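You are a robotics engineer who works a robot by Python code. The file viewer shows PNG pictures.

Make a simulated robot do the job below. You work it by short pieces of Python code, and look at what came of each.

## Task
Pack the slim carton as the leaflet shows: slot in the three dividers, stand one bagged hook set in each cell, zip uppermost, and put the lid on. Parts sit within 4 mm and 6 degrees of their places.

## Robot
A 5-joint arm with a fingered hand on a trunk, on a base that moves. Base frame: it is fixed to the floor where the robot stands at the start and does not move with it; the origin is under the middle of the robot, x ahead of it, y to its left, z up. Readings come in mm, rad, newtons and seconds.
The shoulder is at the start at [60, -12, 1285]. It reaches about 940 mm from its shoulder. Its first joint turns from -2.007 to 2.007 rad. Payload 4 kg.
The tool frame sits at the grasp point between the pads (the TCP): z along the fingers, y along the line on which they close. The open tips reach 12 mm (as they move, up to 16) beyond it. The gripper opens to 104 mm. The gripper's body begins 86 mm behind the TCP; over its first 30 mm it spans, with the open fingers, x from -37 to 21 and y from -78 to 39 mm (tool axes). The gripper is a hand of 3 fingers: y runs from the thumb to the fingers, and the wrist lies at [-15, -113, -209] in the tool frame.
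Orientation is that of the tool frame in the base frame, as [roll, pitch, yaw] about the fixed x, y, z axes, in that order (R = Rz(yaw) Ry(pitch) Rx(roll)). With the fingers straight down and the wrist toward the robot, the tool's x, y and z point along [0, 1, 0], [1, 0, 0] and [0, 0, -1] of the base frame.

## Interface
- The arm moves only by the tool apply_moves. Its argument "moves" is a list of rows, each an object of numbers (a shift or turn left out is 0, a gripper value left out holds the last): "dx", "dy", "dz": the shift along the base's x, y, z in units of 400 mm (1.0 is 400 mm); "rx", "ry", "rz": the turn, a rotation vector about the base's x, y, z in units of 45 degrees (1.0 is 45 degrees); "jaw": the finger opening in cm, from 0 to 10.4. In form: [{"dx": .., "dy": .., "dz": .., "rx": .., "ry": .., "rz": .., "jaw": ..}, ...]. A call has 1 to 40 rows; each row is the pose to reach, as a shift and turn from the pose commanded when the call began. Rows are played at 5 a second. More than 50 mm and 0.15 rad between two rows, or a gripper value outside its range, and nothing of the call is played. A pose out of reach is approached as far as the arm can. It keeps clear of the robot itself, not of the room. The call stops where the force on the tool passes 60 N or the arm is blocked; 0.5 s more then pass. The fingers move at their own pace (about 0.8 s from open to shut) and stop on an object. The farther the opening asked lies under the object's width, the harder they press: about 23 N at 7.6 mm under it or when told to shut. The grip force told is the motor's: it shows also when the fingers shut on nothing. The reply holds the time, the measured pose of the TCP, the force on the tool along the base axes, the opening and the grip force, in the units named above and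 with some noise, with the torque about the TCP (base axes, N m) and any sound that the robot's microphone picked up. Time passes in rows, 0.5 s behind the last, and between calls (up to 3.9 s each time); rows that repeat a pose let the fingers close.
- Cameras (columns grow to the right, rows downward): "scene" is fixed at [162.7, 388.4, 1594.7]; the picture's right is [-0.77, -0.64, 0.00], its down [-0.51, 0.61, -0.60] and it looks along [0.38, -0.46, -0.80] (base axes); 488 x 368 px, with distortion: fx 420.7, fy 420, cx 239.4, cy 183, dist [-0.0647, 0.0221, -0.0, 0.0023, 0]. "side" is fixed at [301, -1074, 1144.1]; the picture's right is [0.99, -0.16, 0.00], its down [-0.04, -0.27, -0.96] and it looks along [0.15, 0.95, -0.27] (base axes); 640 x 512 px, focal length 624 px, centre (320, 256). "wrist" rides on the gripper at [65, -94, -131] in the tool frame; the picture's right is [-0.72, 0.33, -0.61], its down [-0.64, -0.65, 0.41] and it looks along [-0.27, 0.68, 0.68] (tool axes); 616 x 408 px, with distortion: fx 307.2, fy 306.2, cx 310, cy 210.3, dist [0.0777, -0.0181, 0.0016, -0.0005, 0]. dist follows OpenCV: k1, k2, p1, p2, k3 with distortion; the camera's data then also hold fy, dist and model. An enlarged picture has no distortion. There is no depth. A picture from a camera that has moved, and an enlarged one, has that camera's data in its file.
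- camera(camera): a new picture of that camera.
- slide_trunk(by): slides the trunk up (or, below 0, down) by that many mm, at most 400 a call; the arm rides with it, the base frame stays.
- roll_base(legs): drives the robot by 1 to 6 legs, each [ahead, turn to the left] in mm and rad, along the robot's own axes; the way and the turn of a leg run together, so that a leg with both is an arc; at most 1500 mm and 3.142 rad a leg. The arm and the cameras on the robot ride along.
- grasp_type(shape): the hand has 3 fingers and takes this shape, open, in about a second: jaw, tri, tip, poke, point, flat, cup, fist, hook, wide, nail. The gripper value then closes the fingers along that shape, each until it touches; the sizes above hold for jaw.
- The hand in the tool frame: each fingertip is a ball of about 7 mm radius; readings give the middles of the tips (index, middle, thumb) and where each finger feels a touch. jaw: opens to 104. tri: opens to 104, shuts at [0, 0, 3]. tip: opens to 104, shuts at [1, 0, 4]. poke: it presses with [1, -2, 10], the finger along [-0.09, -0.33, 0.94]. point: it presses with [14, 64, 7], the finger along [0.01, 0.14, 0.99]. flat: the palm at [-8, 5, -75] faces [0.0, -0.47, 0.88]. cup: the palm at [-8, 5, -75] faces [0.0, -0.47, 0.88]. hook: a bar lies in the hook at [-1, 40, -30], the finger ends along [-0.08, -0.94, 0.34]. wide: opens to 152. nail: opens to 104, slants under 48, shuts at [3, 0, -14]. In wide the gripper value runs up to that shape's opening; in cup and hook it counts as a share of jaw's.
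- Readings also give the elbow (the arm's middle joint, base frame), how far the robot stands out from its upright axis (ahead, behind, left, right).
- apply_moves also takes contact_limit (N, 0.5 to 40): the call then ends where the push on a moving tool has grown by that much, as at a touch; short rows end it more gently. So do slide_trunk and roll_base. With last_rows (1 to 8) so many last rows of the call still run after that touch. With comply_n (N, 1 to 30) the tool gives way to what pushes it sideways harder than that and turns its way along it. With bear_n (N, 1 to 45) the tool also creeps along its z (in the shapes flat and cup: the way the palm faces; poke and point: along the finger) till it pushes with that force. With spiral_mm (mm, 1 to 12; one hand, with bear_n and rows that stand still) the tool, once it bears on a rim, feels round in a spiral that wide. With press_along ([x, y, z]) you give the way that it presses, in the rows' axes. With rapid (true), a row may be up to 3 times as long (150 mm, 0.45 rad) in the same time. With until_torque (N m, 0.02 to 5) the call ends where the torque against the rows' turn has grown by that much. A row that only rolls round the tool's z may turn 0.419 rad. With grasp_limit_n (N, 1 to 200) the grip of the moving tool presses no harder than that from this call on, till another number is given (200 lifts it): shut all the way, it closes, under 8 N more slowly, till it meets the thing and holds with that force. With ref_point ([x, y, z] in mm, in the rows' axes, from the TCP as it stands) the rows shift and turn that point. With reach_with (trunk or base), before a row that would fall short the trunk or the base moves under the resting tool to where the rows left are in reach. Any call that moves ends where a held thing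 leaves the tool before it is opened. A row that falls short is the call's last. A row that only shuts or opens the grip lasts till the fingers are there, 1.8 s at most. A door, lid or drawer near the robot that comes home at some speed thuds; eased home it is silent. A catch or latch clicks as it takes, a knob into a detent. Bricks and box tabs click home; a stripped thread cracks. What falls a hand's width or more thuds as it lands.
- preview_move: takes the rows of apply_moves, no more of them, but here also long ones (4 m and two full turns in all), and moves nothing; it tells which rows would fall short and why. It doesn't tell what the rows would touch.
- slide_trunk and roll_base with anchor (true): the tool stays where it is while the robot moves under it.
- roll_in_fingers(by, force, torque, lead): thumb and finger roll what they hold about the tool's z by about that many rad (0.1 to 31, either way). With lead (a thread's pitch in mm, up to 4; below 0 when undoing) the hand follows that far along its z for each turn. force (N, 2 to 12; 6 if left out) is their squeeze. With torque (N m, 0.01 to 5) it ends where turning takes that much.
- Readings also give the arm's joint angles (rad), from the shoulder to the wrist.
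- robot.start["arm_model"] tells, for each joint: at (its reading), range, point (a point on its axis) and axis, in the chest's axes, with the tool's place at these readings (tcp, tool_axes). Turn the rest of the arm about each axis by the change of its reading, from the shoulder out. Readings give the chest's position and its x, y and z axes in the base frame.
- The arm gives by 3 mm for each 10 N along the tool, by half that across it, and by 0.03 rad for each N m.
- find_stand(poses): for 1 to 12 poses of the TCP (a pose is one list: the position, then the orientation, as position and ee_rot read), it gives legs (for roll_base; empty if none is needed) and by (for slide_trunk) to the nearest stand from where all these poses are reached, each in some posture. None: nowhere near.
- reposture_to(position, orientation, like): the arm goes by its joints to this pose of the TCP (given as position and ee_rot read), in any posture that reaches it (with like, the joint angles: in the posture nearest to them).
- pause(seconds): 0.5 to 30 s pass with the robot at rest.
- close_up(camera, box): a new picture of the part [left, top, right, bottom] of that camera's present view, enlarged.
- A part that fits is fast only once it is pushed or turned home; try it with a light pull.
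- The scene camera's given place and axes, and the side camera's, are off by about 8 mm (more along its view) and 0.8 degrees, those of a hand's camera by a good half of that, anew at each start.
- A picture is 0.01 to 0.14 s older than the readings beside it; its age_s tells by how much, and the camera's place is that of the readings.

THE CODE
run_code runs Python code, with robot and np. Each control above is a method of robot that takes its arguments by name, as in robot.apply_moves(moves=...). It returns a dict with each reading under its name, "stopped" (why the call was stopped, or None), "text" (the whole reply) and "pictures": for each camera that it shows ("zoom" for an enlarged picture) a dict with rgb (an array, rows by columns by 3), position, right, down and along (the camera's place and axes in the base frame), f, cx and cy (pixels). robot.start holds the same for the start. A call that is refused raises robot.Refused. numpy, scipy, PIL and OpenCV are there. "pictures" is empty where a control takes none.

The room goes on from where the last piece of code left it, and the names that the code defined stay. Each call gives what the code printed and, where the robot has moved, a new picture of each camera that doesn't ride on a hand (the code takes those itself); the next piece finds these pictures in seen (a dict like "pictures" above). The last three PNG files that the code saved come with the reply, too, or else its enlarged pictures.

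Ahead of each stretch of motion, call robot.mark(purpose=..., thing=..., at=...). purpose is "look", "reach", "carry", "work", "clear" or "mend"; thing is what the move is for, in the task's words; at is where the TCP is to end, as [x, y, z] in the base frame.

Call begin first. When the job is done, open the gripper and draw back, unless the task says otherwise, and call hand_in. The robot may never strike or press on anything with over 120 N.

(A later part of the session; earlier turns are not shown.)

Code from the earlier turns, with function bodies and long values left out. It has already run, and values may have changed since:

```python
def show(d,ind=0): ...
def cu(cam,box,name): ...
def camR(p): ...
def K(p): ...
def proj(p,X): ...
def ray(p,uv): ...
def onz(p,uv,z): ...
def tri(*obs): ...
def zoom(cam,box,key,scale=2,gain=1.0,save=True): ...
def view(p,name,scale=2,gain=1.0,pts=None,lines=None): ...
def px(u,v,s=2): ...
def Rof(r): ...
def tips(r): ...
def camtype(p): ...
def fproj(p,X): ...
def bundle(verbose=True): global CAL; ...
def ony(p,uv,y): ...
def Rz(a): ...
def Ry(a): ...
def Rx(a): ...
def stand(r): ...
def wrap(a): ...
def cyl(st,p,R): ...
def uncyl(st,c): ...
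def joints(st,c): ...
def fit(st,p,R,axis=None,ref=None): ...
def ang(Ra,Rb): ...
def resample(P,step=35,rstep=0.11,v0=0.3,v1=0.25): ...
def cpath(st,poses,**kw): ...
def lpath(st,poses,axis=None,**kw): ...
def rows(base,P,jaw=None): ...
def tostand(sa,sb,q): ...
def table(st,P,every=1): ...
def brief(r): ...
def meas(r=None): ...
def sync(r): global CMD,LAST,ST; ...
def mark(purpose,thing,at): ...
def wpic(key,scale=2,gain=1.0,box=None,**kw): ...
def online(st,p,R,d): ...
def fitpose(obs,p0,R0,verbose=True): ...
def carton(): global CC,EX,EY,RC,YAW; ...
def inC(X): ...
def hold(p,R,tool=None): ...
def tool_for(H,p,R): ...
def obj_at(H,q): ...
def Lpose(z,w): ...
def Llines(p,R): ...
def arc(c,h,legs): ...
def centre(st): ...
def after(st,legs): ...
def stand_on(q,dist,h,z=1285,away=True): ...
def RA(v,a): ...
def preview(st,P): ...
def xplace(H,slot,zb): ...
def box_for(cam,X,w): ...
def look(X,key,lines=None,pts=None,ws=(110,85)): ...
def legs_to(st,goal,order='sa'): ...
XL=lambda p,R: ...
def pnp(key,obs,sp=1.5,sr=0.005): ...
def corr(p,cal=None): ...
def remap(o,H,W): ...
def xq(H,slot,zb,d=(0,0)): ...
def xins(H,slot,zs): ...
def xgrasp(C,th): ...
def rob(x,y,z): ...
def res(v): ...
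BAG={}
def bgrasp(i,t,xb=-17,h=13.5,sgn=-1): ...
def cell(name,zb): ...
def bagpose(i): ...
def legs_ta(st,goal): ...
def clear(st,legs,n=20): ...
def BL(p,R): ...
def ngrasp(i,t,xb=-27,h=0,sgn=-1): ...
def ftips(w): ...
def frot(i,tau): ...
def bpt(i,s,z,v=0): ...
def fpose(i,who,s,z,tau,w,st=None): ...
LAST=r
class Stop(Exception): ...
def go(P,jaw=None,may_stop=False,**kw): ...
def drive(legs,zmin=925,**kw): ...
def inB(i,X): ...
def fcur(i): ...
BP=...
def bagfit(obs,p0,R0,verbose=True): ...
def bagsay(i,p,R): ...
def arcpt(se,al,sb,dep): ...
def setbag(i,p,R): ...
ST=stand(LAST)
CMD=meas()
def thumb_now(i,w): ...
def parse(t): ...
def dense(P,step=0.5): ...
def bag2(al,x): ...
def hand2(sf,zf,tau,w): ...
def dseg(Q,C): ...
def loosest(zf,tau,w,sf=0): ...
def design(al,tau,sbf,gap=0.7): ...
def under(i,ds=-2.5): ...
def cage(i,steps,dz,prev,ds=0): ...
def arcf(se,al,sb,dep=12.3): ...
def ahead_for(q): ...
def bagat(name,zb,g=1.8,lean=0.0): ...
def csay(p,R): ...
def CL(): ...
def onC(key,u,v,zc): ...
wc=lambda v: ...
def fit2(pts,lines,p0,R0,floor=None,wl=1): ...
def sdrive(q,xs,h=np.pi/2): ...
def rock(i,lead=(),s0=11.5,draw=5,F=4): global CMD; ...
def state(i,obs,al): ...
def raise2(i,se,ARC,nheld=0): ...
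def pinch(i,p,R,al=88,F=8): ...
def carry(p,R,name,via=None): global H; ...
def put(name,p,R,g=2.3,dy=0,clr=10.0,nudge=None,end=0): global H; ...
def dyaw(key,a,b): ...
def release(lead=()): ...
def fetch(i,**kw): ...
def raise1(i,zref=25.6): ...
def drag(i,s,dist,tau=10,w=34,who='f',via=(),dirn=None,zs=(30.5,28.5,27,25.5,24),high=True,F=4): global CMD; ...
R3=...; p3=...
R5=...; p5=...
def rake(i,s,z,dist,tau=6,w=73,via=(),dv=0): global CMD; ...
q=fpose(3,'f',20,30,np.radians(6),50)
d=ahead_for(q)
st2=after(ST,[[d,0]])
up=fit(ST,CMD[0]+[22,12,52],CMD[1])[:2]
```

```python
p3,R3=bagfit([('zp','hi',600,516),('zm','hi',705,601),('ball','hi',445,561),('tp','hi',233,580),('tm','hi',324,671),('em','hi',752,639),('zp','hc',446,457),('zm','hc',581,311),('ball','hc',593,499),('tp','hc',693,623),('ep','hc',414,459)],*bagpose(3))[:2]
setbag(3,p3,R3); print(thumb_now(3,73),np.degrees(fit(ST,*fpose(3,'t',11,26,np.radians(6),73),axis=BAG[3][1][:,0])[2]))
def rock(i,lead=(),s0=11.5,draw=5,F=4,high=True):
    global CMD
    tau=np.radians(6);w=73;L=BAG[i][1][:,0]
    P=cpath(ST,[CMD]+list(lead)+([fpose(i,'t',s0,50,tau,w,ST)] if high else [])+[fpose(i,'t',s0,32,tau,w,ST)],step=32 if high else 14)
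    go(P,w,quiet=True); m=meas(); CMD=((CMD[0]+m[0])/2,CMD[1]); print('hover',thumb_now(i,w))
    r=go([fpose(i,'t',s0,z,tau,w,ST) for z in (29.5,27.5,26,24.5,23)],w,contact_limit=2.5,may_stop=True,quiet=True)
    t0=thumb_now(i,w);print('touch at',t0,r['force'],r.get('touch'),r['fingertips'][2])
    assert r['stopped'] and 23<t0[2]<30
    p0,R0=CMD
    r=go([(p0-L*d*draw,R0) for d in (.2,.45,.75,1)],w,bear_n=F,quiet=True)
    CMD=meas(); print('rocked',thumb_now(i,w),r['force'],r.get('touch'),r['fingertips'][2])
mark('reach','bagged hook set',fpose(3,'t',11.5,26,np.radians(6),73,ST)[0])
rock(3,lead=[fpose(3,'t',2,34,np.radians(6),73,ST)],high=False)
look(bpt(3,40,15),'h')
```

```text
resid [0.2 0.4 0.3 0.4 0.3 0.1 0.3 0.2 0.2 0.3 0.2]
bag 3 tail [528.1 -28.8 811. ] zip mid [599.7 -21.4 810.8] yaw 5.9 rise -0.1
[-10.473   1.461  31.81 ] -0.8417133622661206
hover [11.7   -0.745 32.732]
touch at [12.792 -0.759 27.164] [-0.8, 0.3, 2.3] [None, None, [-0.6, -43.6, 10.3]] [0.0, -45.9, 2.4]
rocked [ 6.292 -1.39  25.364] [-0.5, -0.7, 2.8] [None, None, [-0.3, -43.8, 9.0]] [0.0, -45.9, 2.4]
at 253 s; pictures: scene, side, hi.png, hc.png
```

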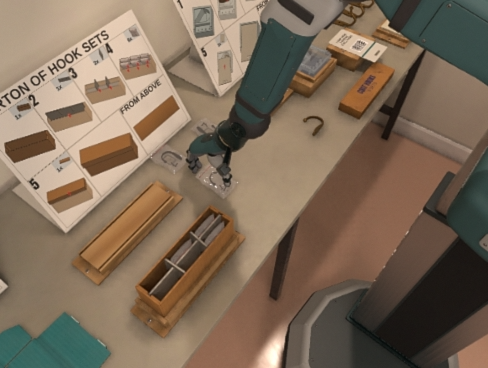

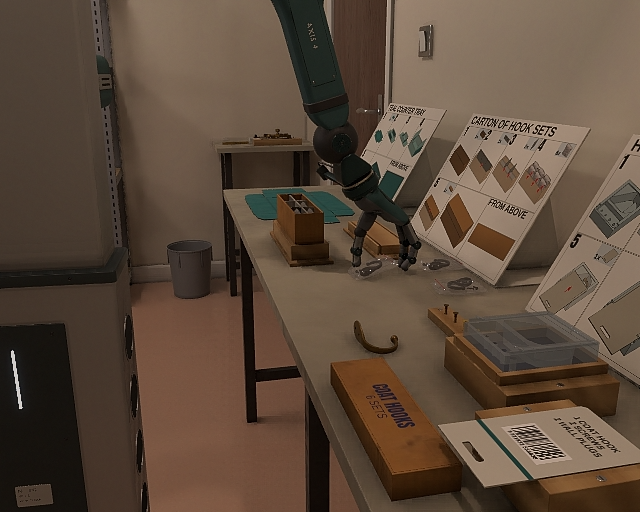

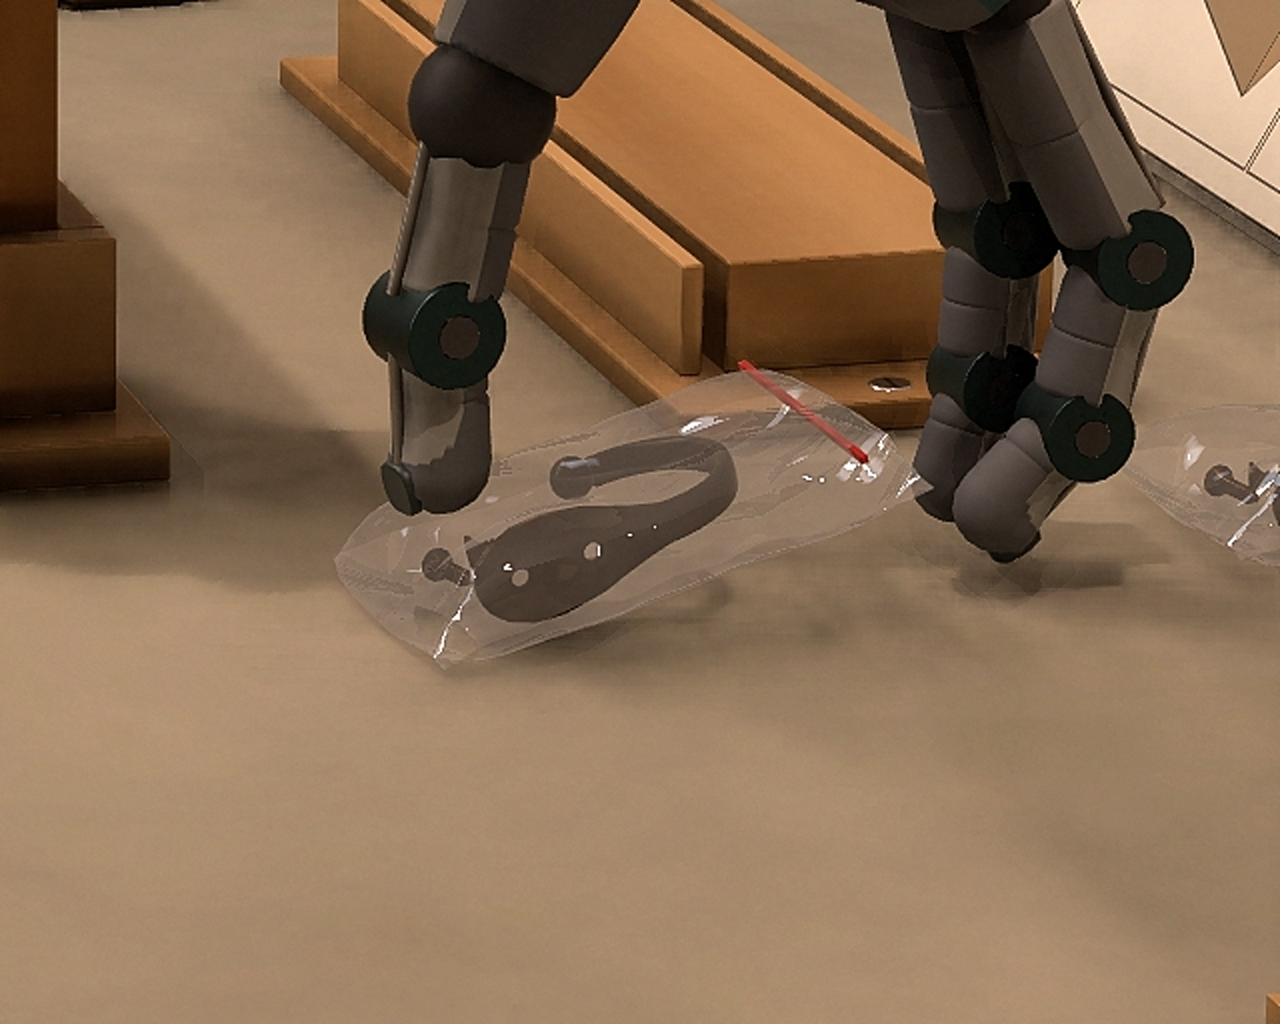

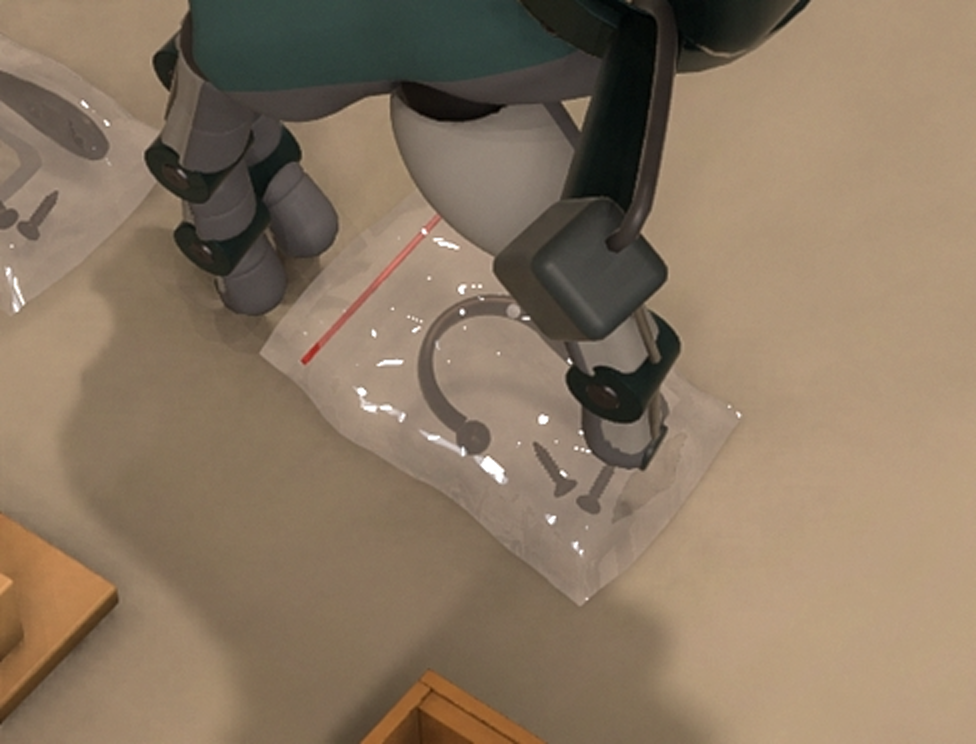

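```python
raise1(3,25.2)
```

```text
None 34.0 3.9 [-0.3, -1.5, 1.1] [array([53.4,  8.3, 22. ]), array([53.4, -8.2, 22.8]), array([ 8.2,  3.1, 29.9])] [[8.0, 26.7, -16.7], None, [-0.1, -16.8, 7.1]]
at 256 s; pictures: scene, side, hi.png, hc.png
```

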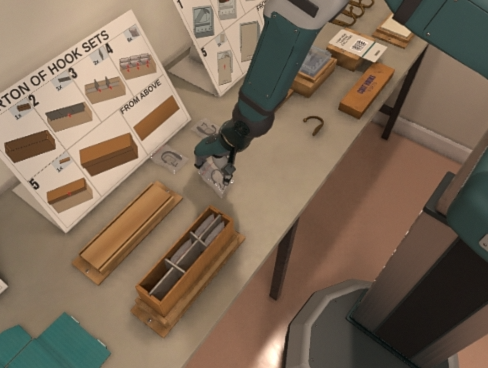

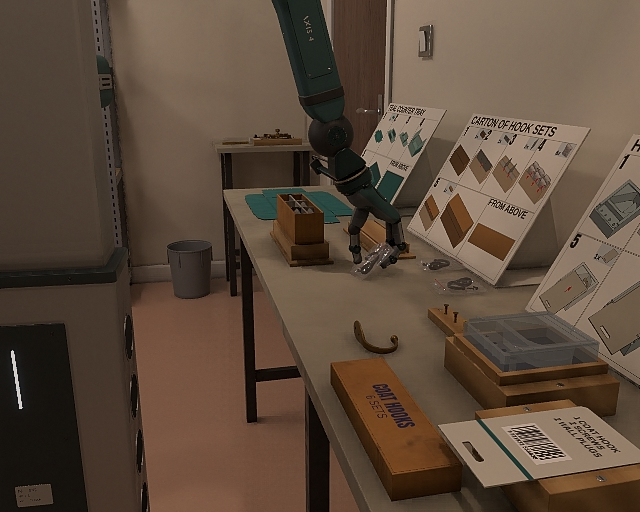

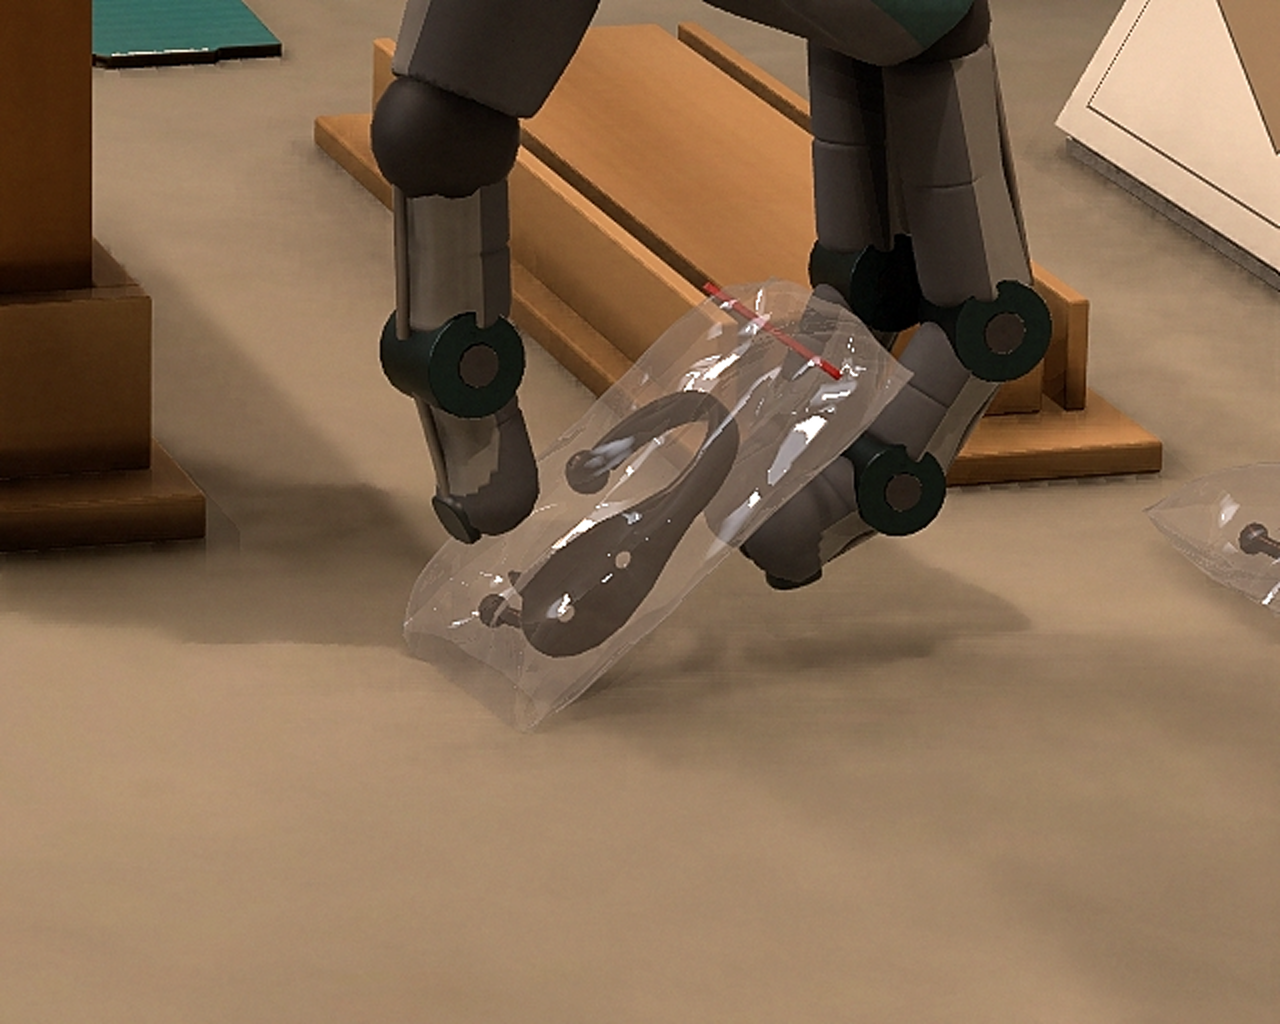

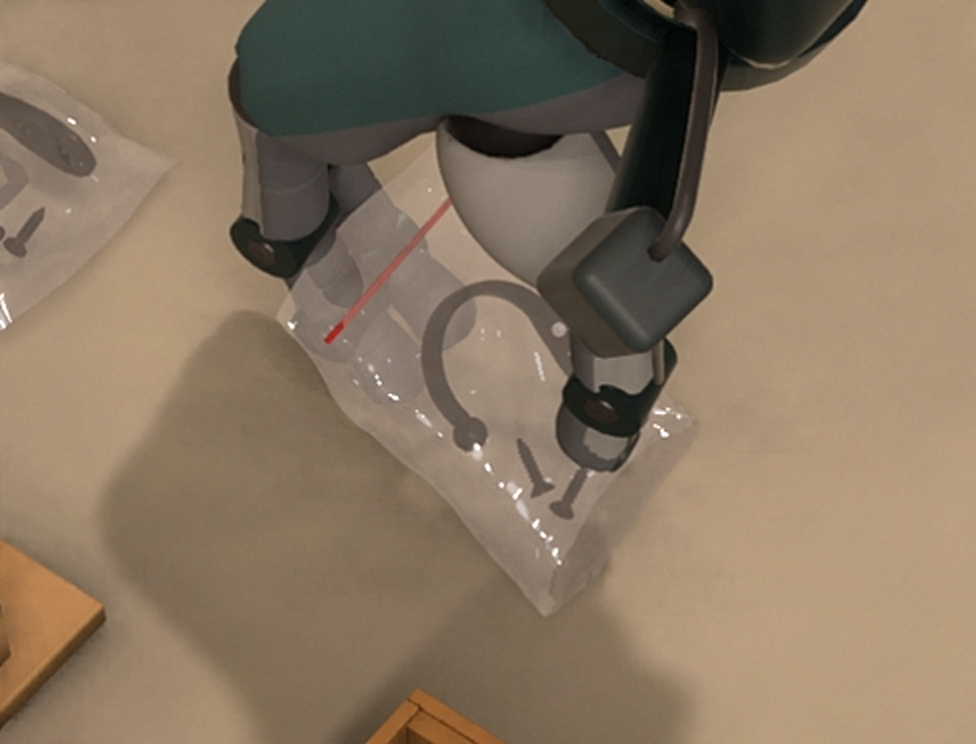

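```python
p,R=state(3,[('zp','hi',705,286),('zm','hi',839,375),('ball','hi',587,471),('tp','hi',403,628),('tm','hi',528,731),('em','hi',914,373),
('zp','hc',328,342),('ball','hc',470,434),('tp','hc',546,616),('ep','hc',276,319),('tm','hc',697,422)],38)
se=inB(3,p+R@[0,0,-4.1])[0]; print(se)
def raise2(i,se,ARC,nheld=0,slide=None):
    P=[];J=[]
    for k,(al,sb,tau,w) in enumerate(ARC):
        sf,zf=arcf(se+(slide[k] if slide else 0),al,sb,13.2 if al<46 else 12.5); weff=w-1.2 if k<nheld else w
        P.append(fpose(i,'f',sf,zf,np.radians(tau),weff,ST)); J.append(w)
    r=go(P,J,may_stop=True,quiet=True)
    print(r['stopped'],r['opening'],r['finger_force'],r['force'],[inB(i,t).round(1) for t in tips(r)],r.get('touch'))
    look(bpt(i,15,42),'h')
ARC39=[(43,54.5,7.5,31),(48,54.5,5,28),(54,54,2.5,25),(60,54,1,25),(66,54,.5,28.1),(73,54,.5,24.5),(80,54.5,1,24.5),(85,55,1.5,24.5)]
assert 0<se<7
raise2(3,se,ARC39,nheld=4,slide=[0,0,0,0,2,4,5,6])
```

```text
resid [0.3 0.4 0.4 0.3 0.8 0.4 0.2 0.1 0.4 0.5 0.4]
tail edge [ 5.  -0.1  1.2] zip edge [66.2  2.6 54.3] rise 40.9 width axis [-0.044  0.999 -0.   ]
tips in bag [array([51.8,  6.3, -9.3]), array([ 51.8, -10.2,  -8.3]), array([22.6,  3.1, 26.3])]
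5.01525038627409
stopped in row 5: the held thing left the tool; the commanded pose is now the measured one 29.3 0.1 [-0.3, 0.0, -0.3] [array([46.4,  7.2, 38.2]), array([47.6, -9.9, 39.2]), array([ 3.8,  1.3, 40.2])] None
at 258 s; pictures: scene, side, hi.png, hc.png
```

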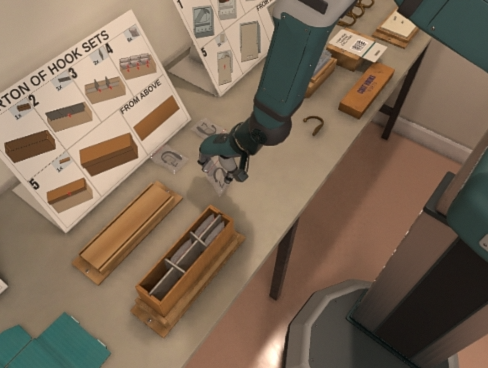

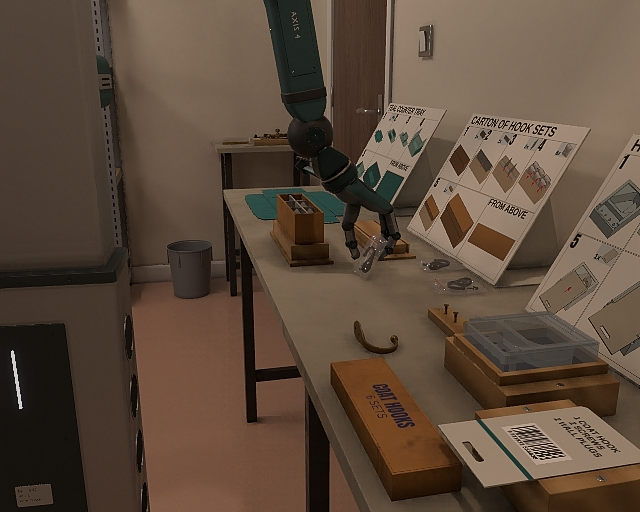

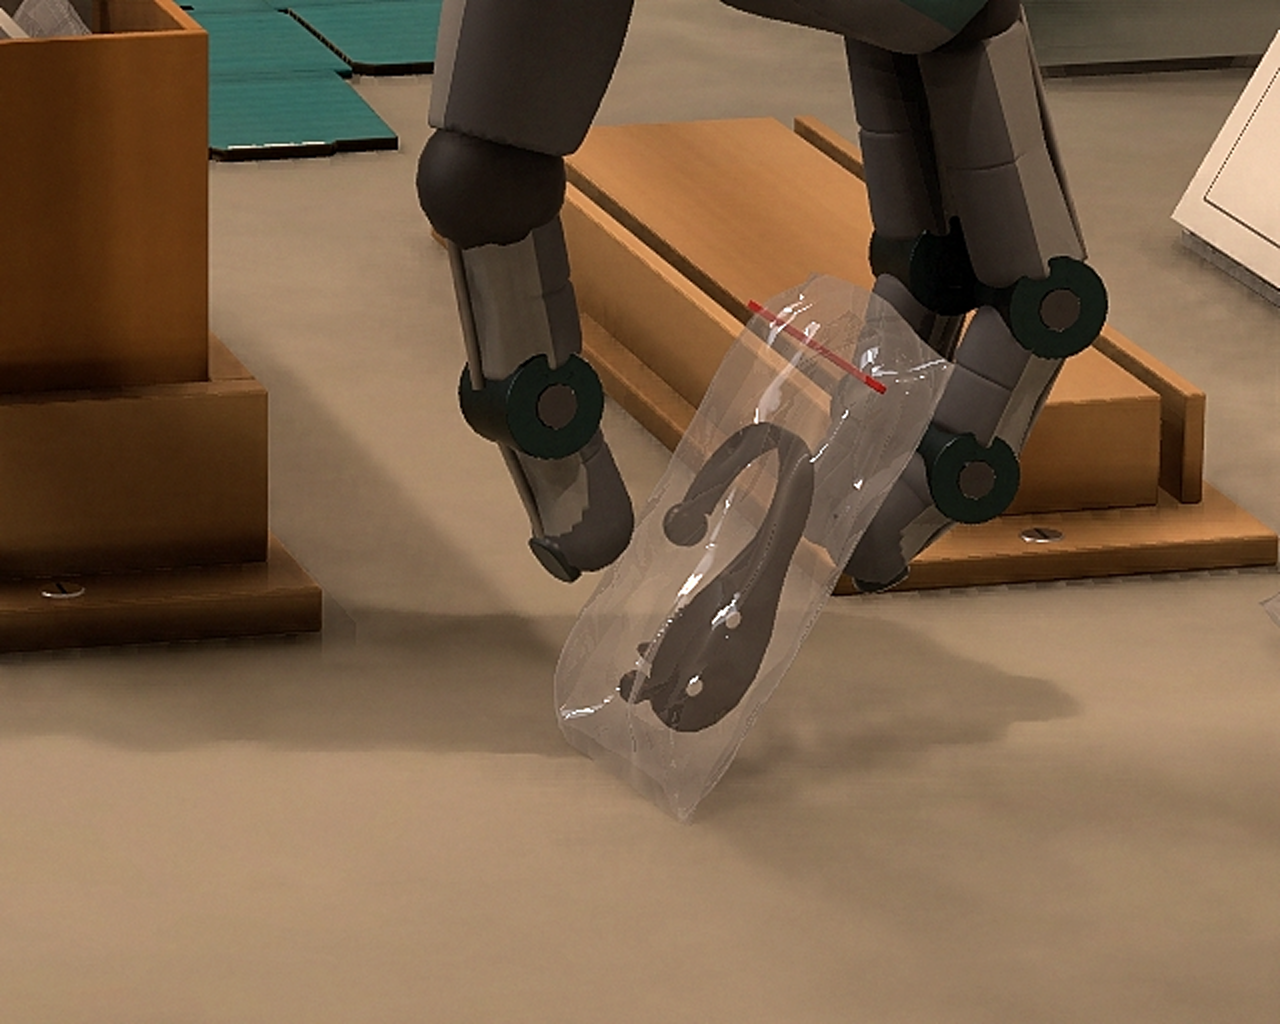

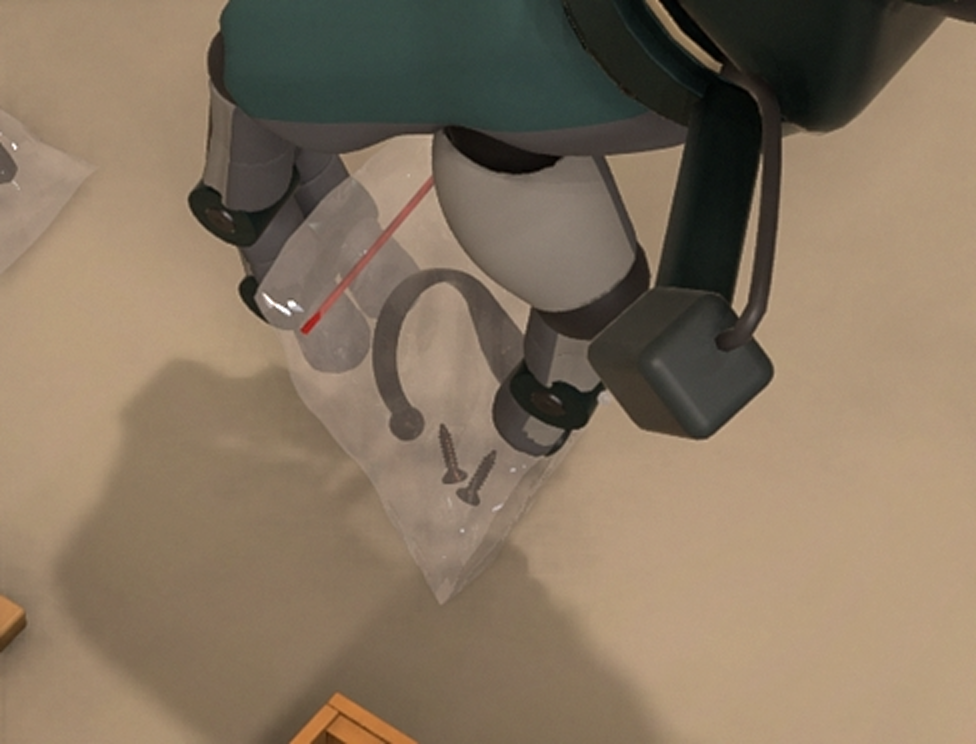

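```python
p,R=state(3,[('zp','hi',750,304),('zm','hi',884,390),('ball','hi',686,523),('tm','hi',685,824),('em','hi',954,366),('ep','hi',817,272),
('zp','hc',303,331),('ball','hc',406,422),('tp','hc',441,605)],60)
se=inB(3,p+R@[0,0,-4.1])[0]; print(se)
raise2(3,se+0.7,[(66,53,.5,24.5),(73,54,.5,24.5),(80,54.5,1,24.5),(85,55,1.5,24.5)])
```

```text
resid [0.5 0.3 0.5 0.2 0.3 0.4 0.5 0.2 0.1]
tail edge [11.3 -0.7  1.6] zip edge [52.7  0.9 71.2] rise 59.2 width axis [-0.04   0.999  0.001]
tips in bag [array([51.4,  6.6, -5.3]), array([ 52.5, -10.6,  -5.2]), array([31.2,  2.4, 32.5])]
11.338680927557007
None 24.6 0.0 [0.2, -0.5, 0.2] [array([29.6,  7.8, 51.1]), array([29.8, -8. , 51.1]), array([-8.7,  2.7, 52.8])] None
at 259 s; pictures: scene, side, hi.png, hc.png
```

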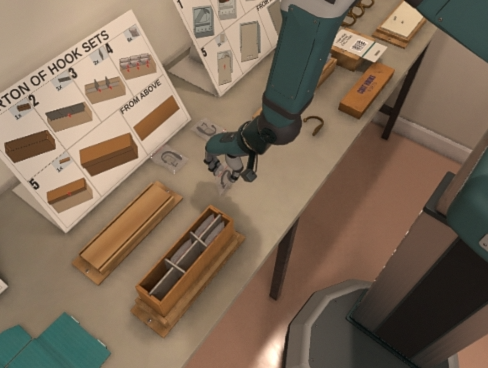

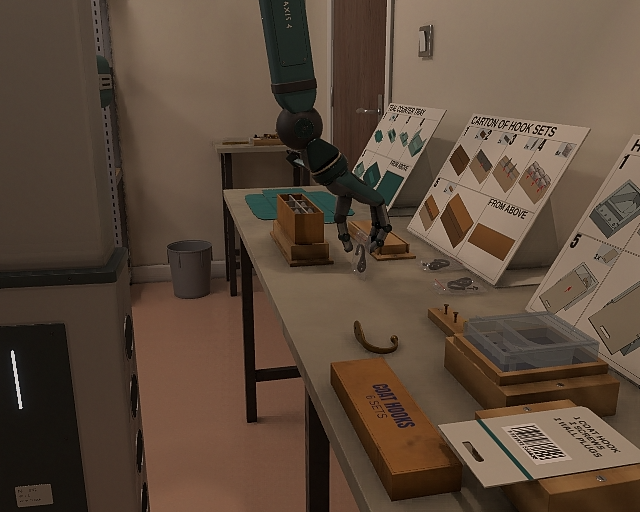

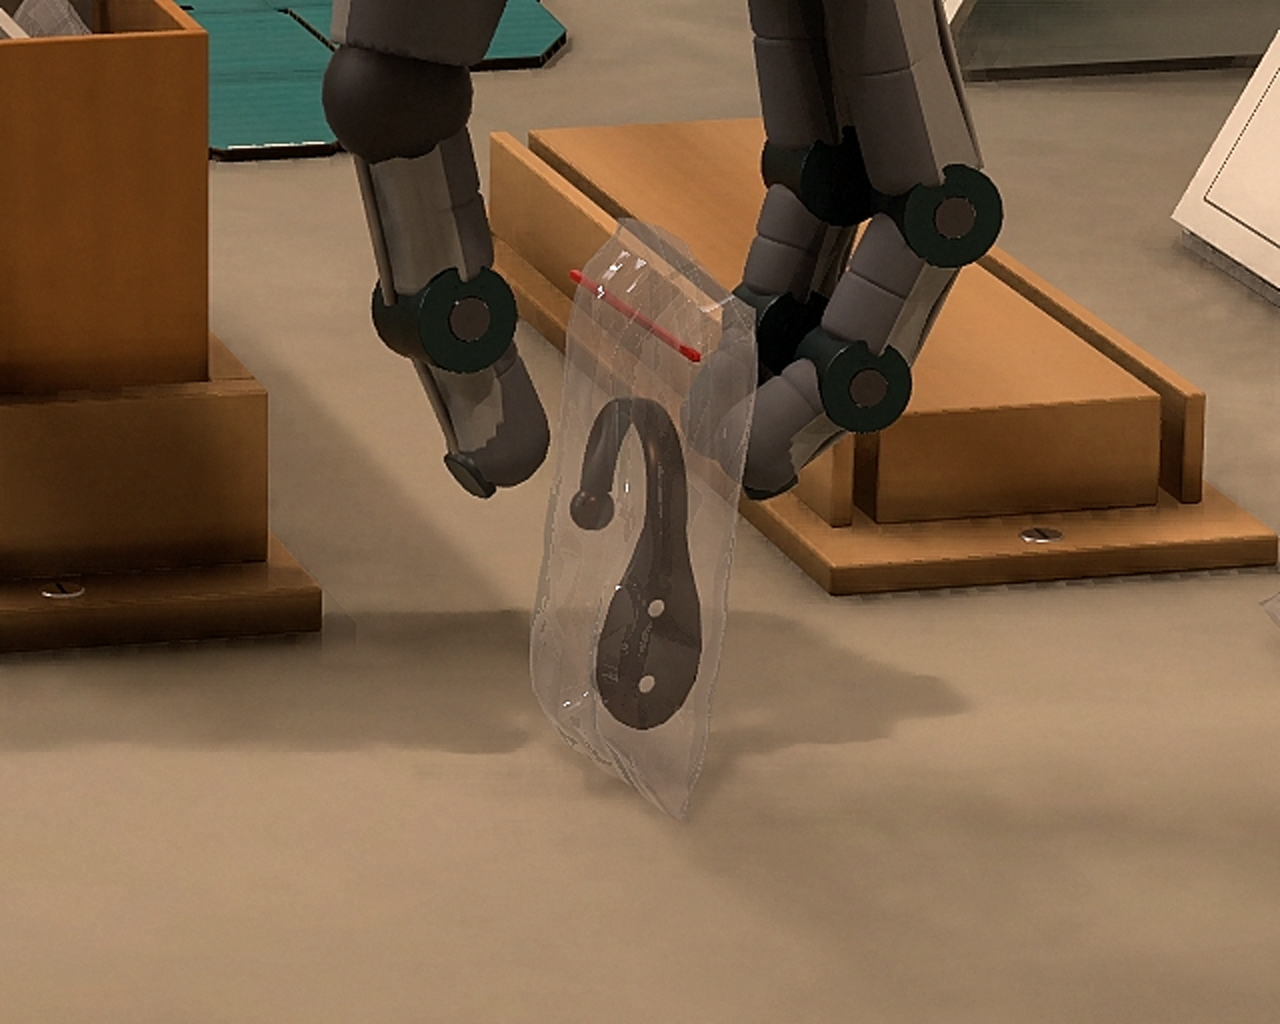

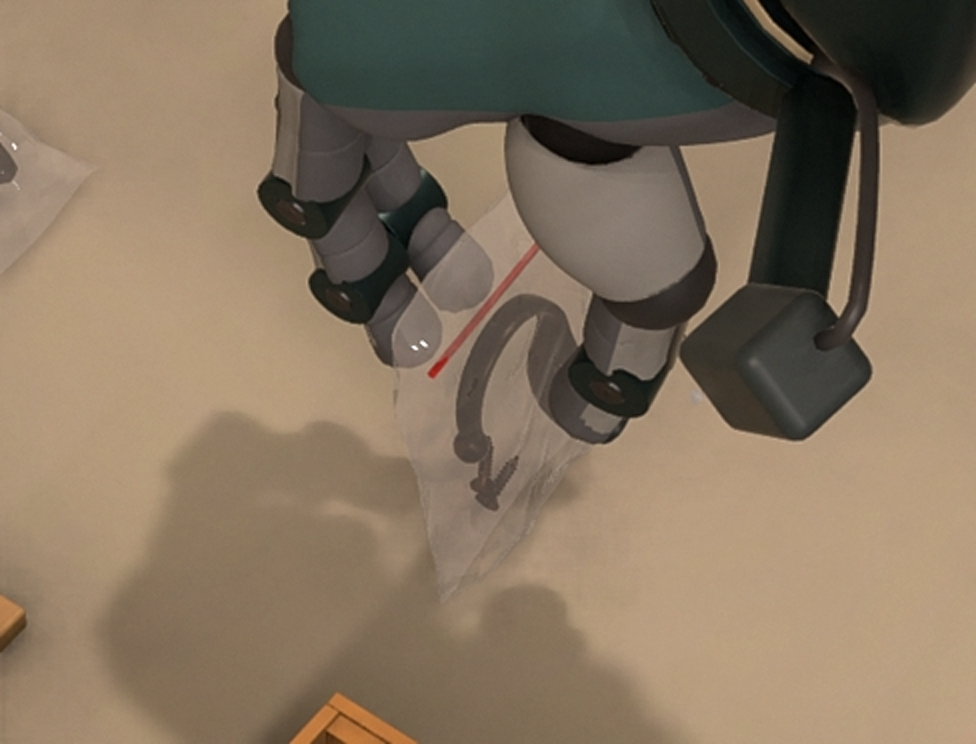

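```python
mark('reach','bagged hook set',CMD[0])
r=go([CMD],0,grasp_limit_n=8,may_stop=True,quiet=True); print(r['stopped'],r['opening'],r['finger_force'],r.get('touch'))
look(bpt(3,10,45),'h')
```

```text
None 17.7 8.0 [[5.8, 9.8, 3.2], [-11.2, 9.0, 3.2], [-0.3, -9.1, 3.6]]
at 260 s; pictures: scene, side, hi.png, hc.png
```

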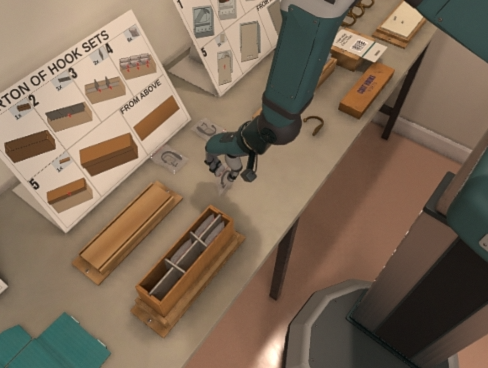

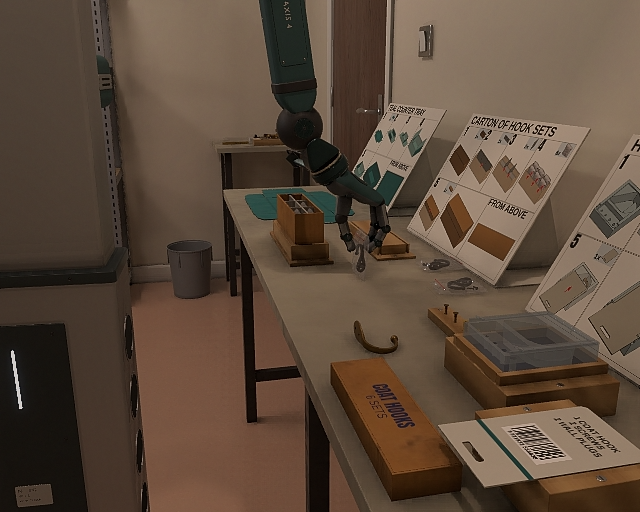

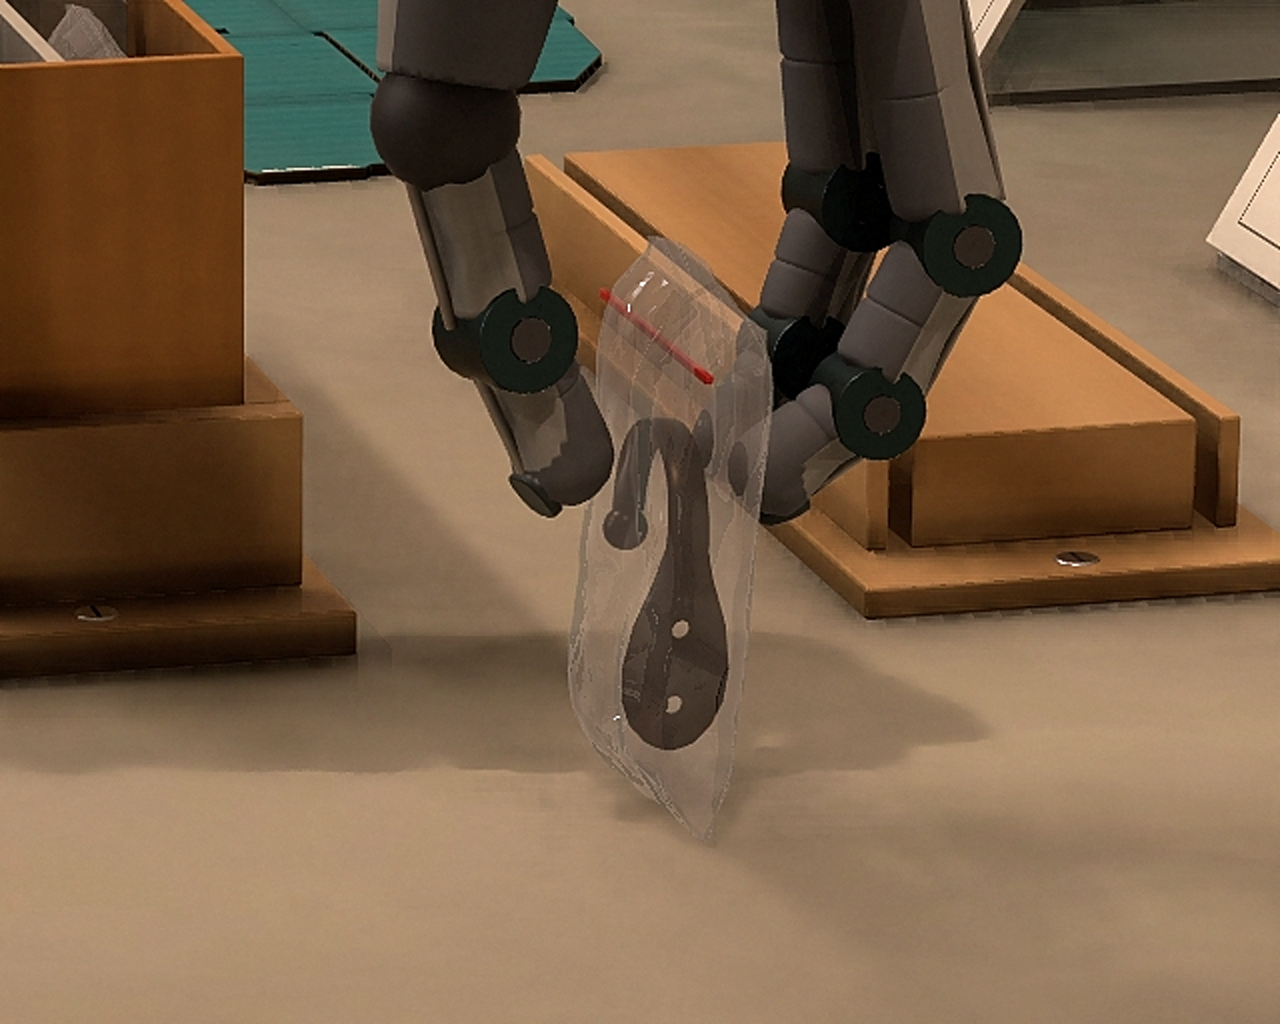

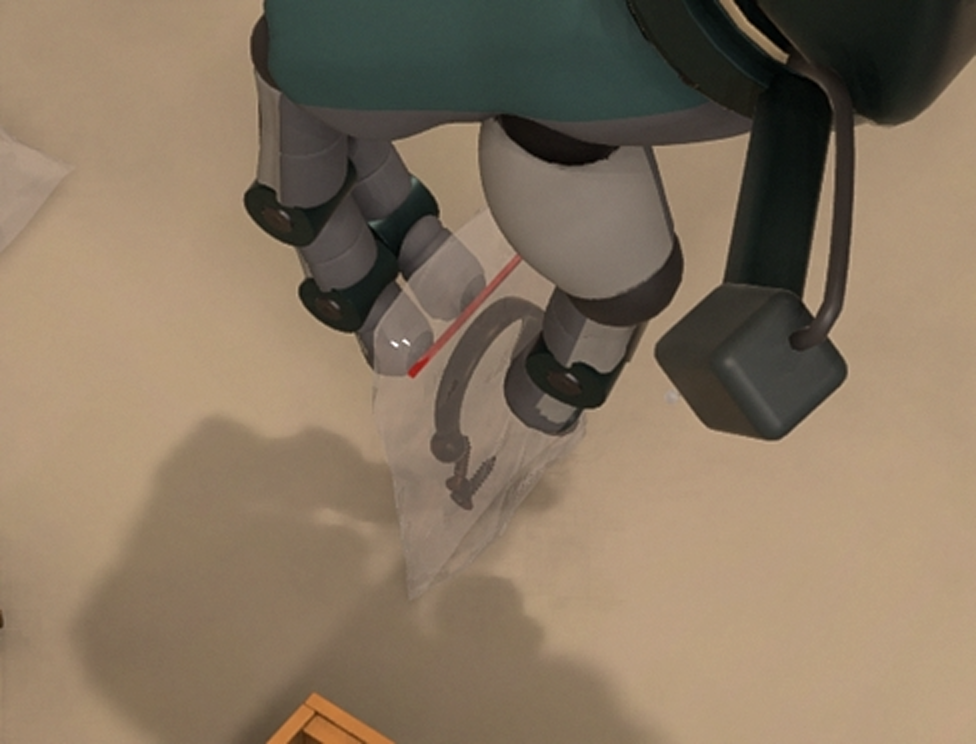

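```python
p,R=state(3,[('zp','hi',602,293),('zm','hi',711,380),('ball','hi',626,528),('tm','hi',710,843),('em','hi',769,336),('ep','hi',651,237),
('zp','hc',411,375),('ball','hc',448,445),('tp','hc',410,601)],85)
pb,Rb=carry(p,R,'nM')
```

```text
resid [0.5 0.1 0.5 0.3 0.5 0.1 0.3 0.3 0.2]
tail edge [11.5  0.   2.3] zip edge [18.1 -0.6 83. ] rise 85.3 width axis [0.008 1.    0.007]
tips in bag [array([53.,  8., -5.]), array([52.9, -7.8, -4.2]), array([51.3,  2.3, 25.8])]
drive 223 [   0.05  282.64 1171.71    2.43   -0.04] (63, 198)
{'stopped': None, 'time': 263.9, 'position': [438.4, 174.7, 968.7], 'ee_rot': [3.068, 0.025, 1.657], 'force': [0.2, 0.2, -0.7], 'wrist_torque': [-0.04, 0.0, 0.03], 'opening': 17.7, 'finger_force': 8.3, 'fingertips': [[5.2, 15.4, 3.0], [-10.6, 14.4, 3.4], [0.5, -14.6, 2.3]], 'joint angles': [1.511, 0.684, 0.0, 2.454, 0.0, -0.717, -0.038], 'robot x, y, heading': [30.8, 80.0, 1.57], 'chest position': [29.0, 77.5, 1285.3]}
   {'touch': [[6.9, 10.3, 3.0], [-11.6, 10.2, 2.7], [0.0, -8.8, 2.7]], 'stops so far': 1}
stand [  29.102  137.5   1285.252    1.569] [286.0, 286.0, 326.0, 462.0]
tail mid in carton [-15.3  -3.   18.2] zip mid [-15.6  -3.   90.2] rot(about up, width, thick) [ 0.3 -0.3 -0. ]
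at 264 s; pictures: scene, side, hi.png, hc.png
```

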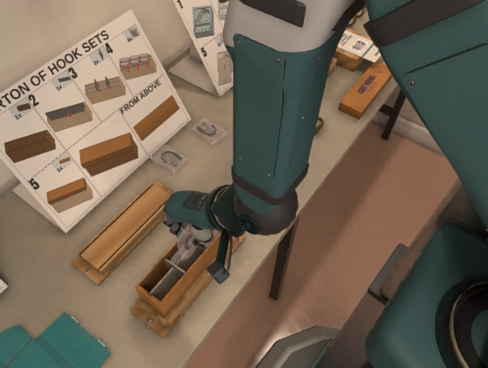

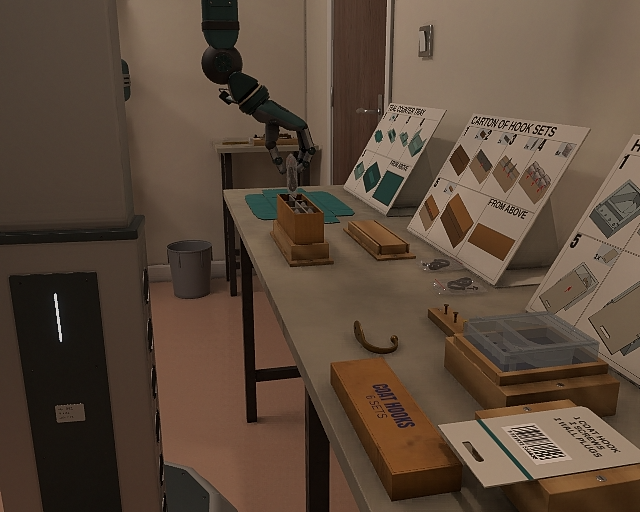

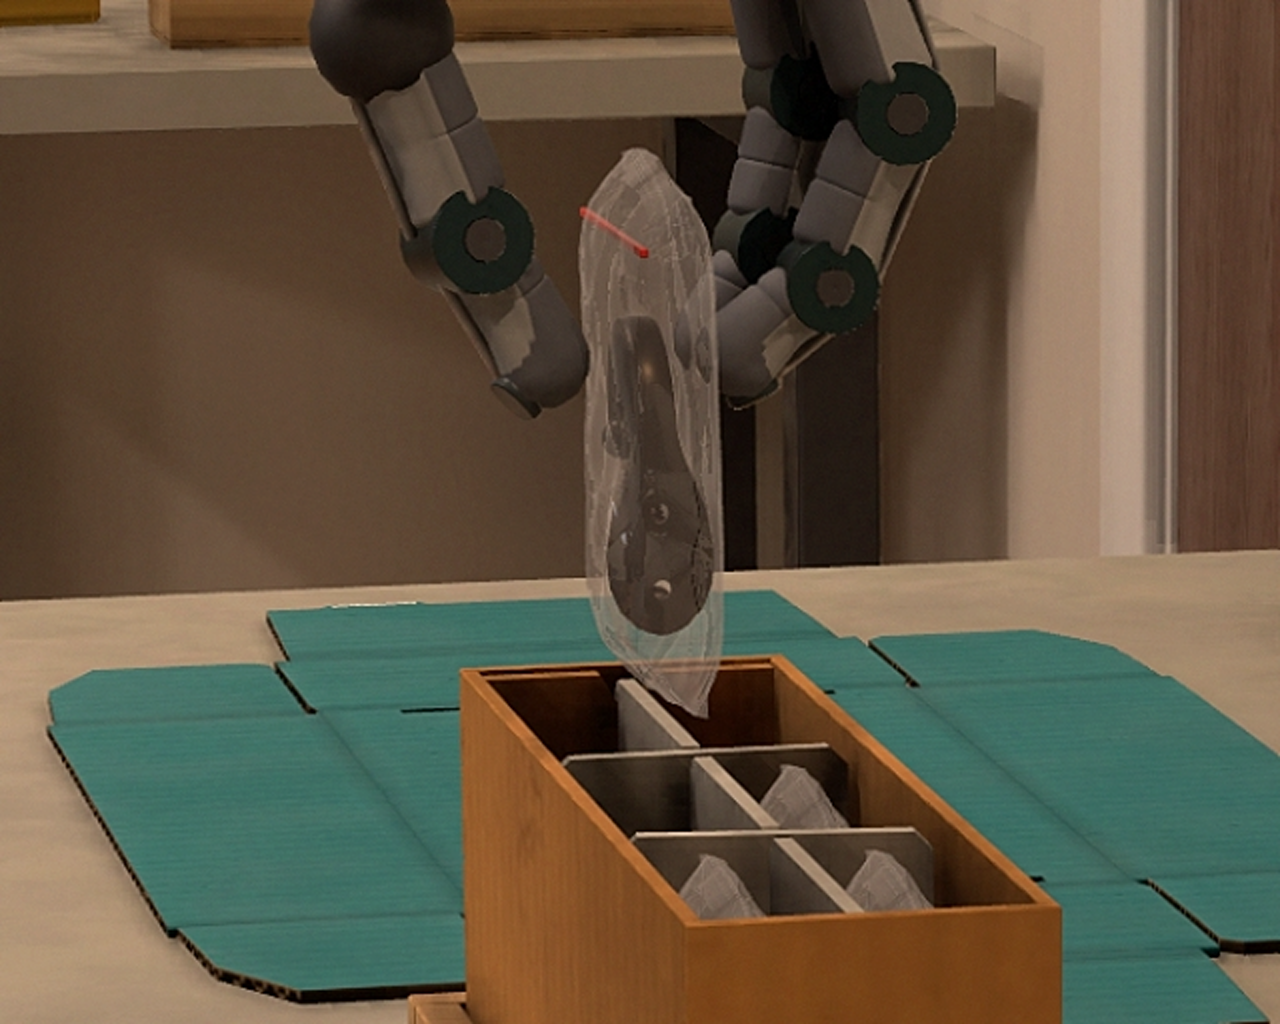

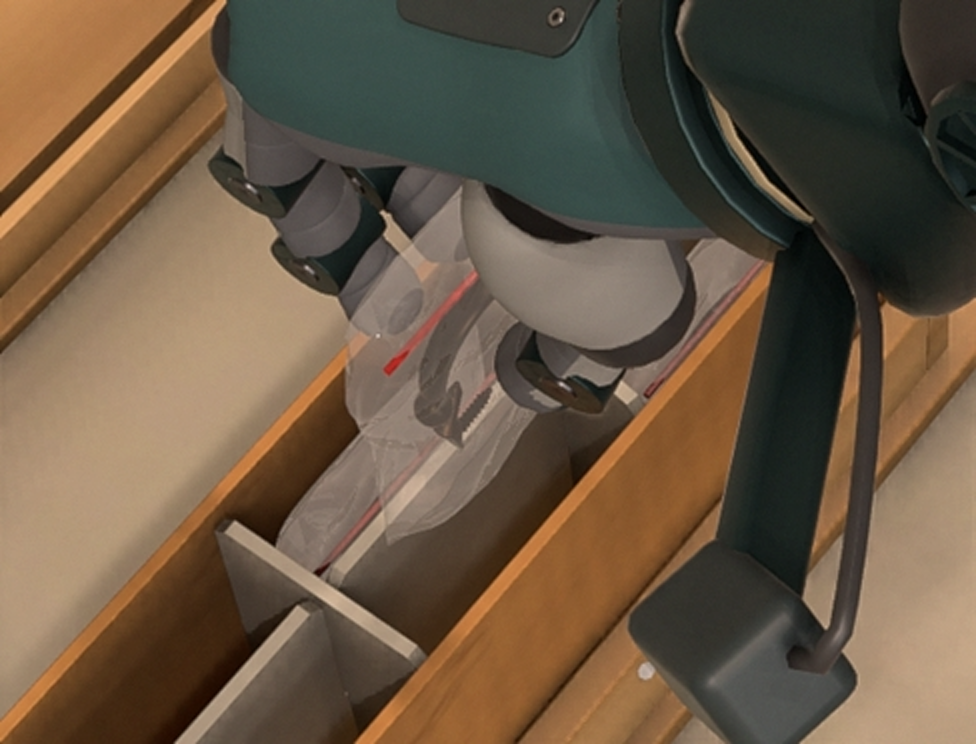

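```python
p,R=bagfit([('zp','hi',583,211),('zm','hi',645,254),('tm','hi',706,718),('ep','hi',626,150),('zp','hc',388,373),('ball','hc',435,407),('tp','hc',386,545)],pb,Rb)[:2]
csay(p,R)
pb,Rb,at,zb=put('nM',p,R,dy=0,nudge=[-2,-3.4,-4.4])
```

```text
resid [0.2 0.  0.2 0.4 0.5 0.4 0.1]
tail mid in carton [-15.2  -3.3  16.4] zip mid [-16.3  -3.   88.4] rot(about up, width, thick) [ 0.2 -0.9  0.2]
yaw given up 0.4 depth -43.7
None [-0.4, 0.7, -0.6] 16.7
tail mid in carton [-13.8  -4.5 -43.1] zip mid [-13.8  -4.7  28.9] rot(about up, width, thick) [-0.3 -0.  -0.2]
at 267 s; pictures: scene, side, hi.png, hc.png
```

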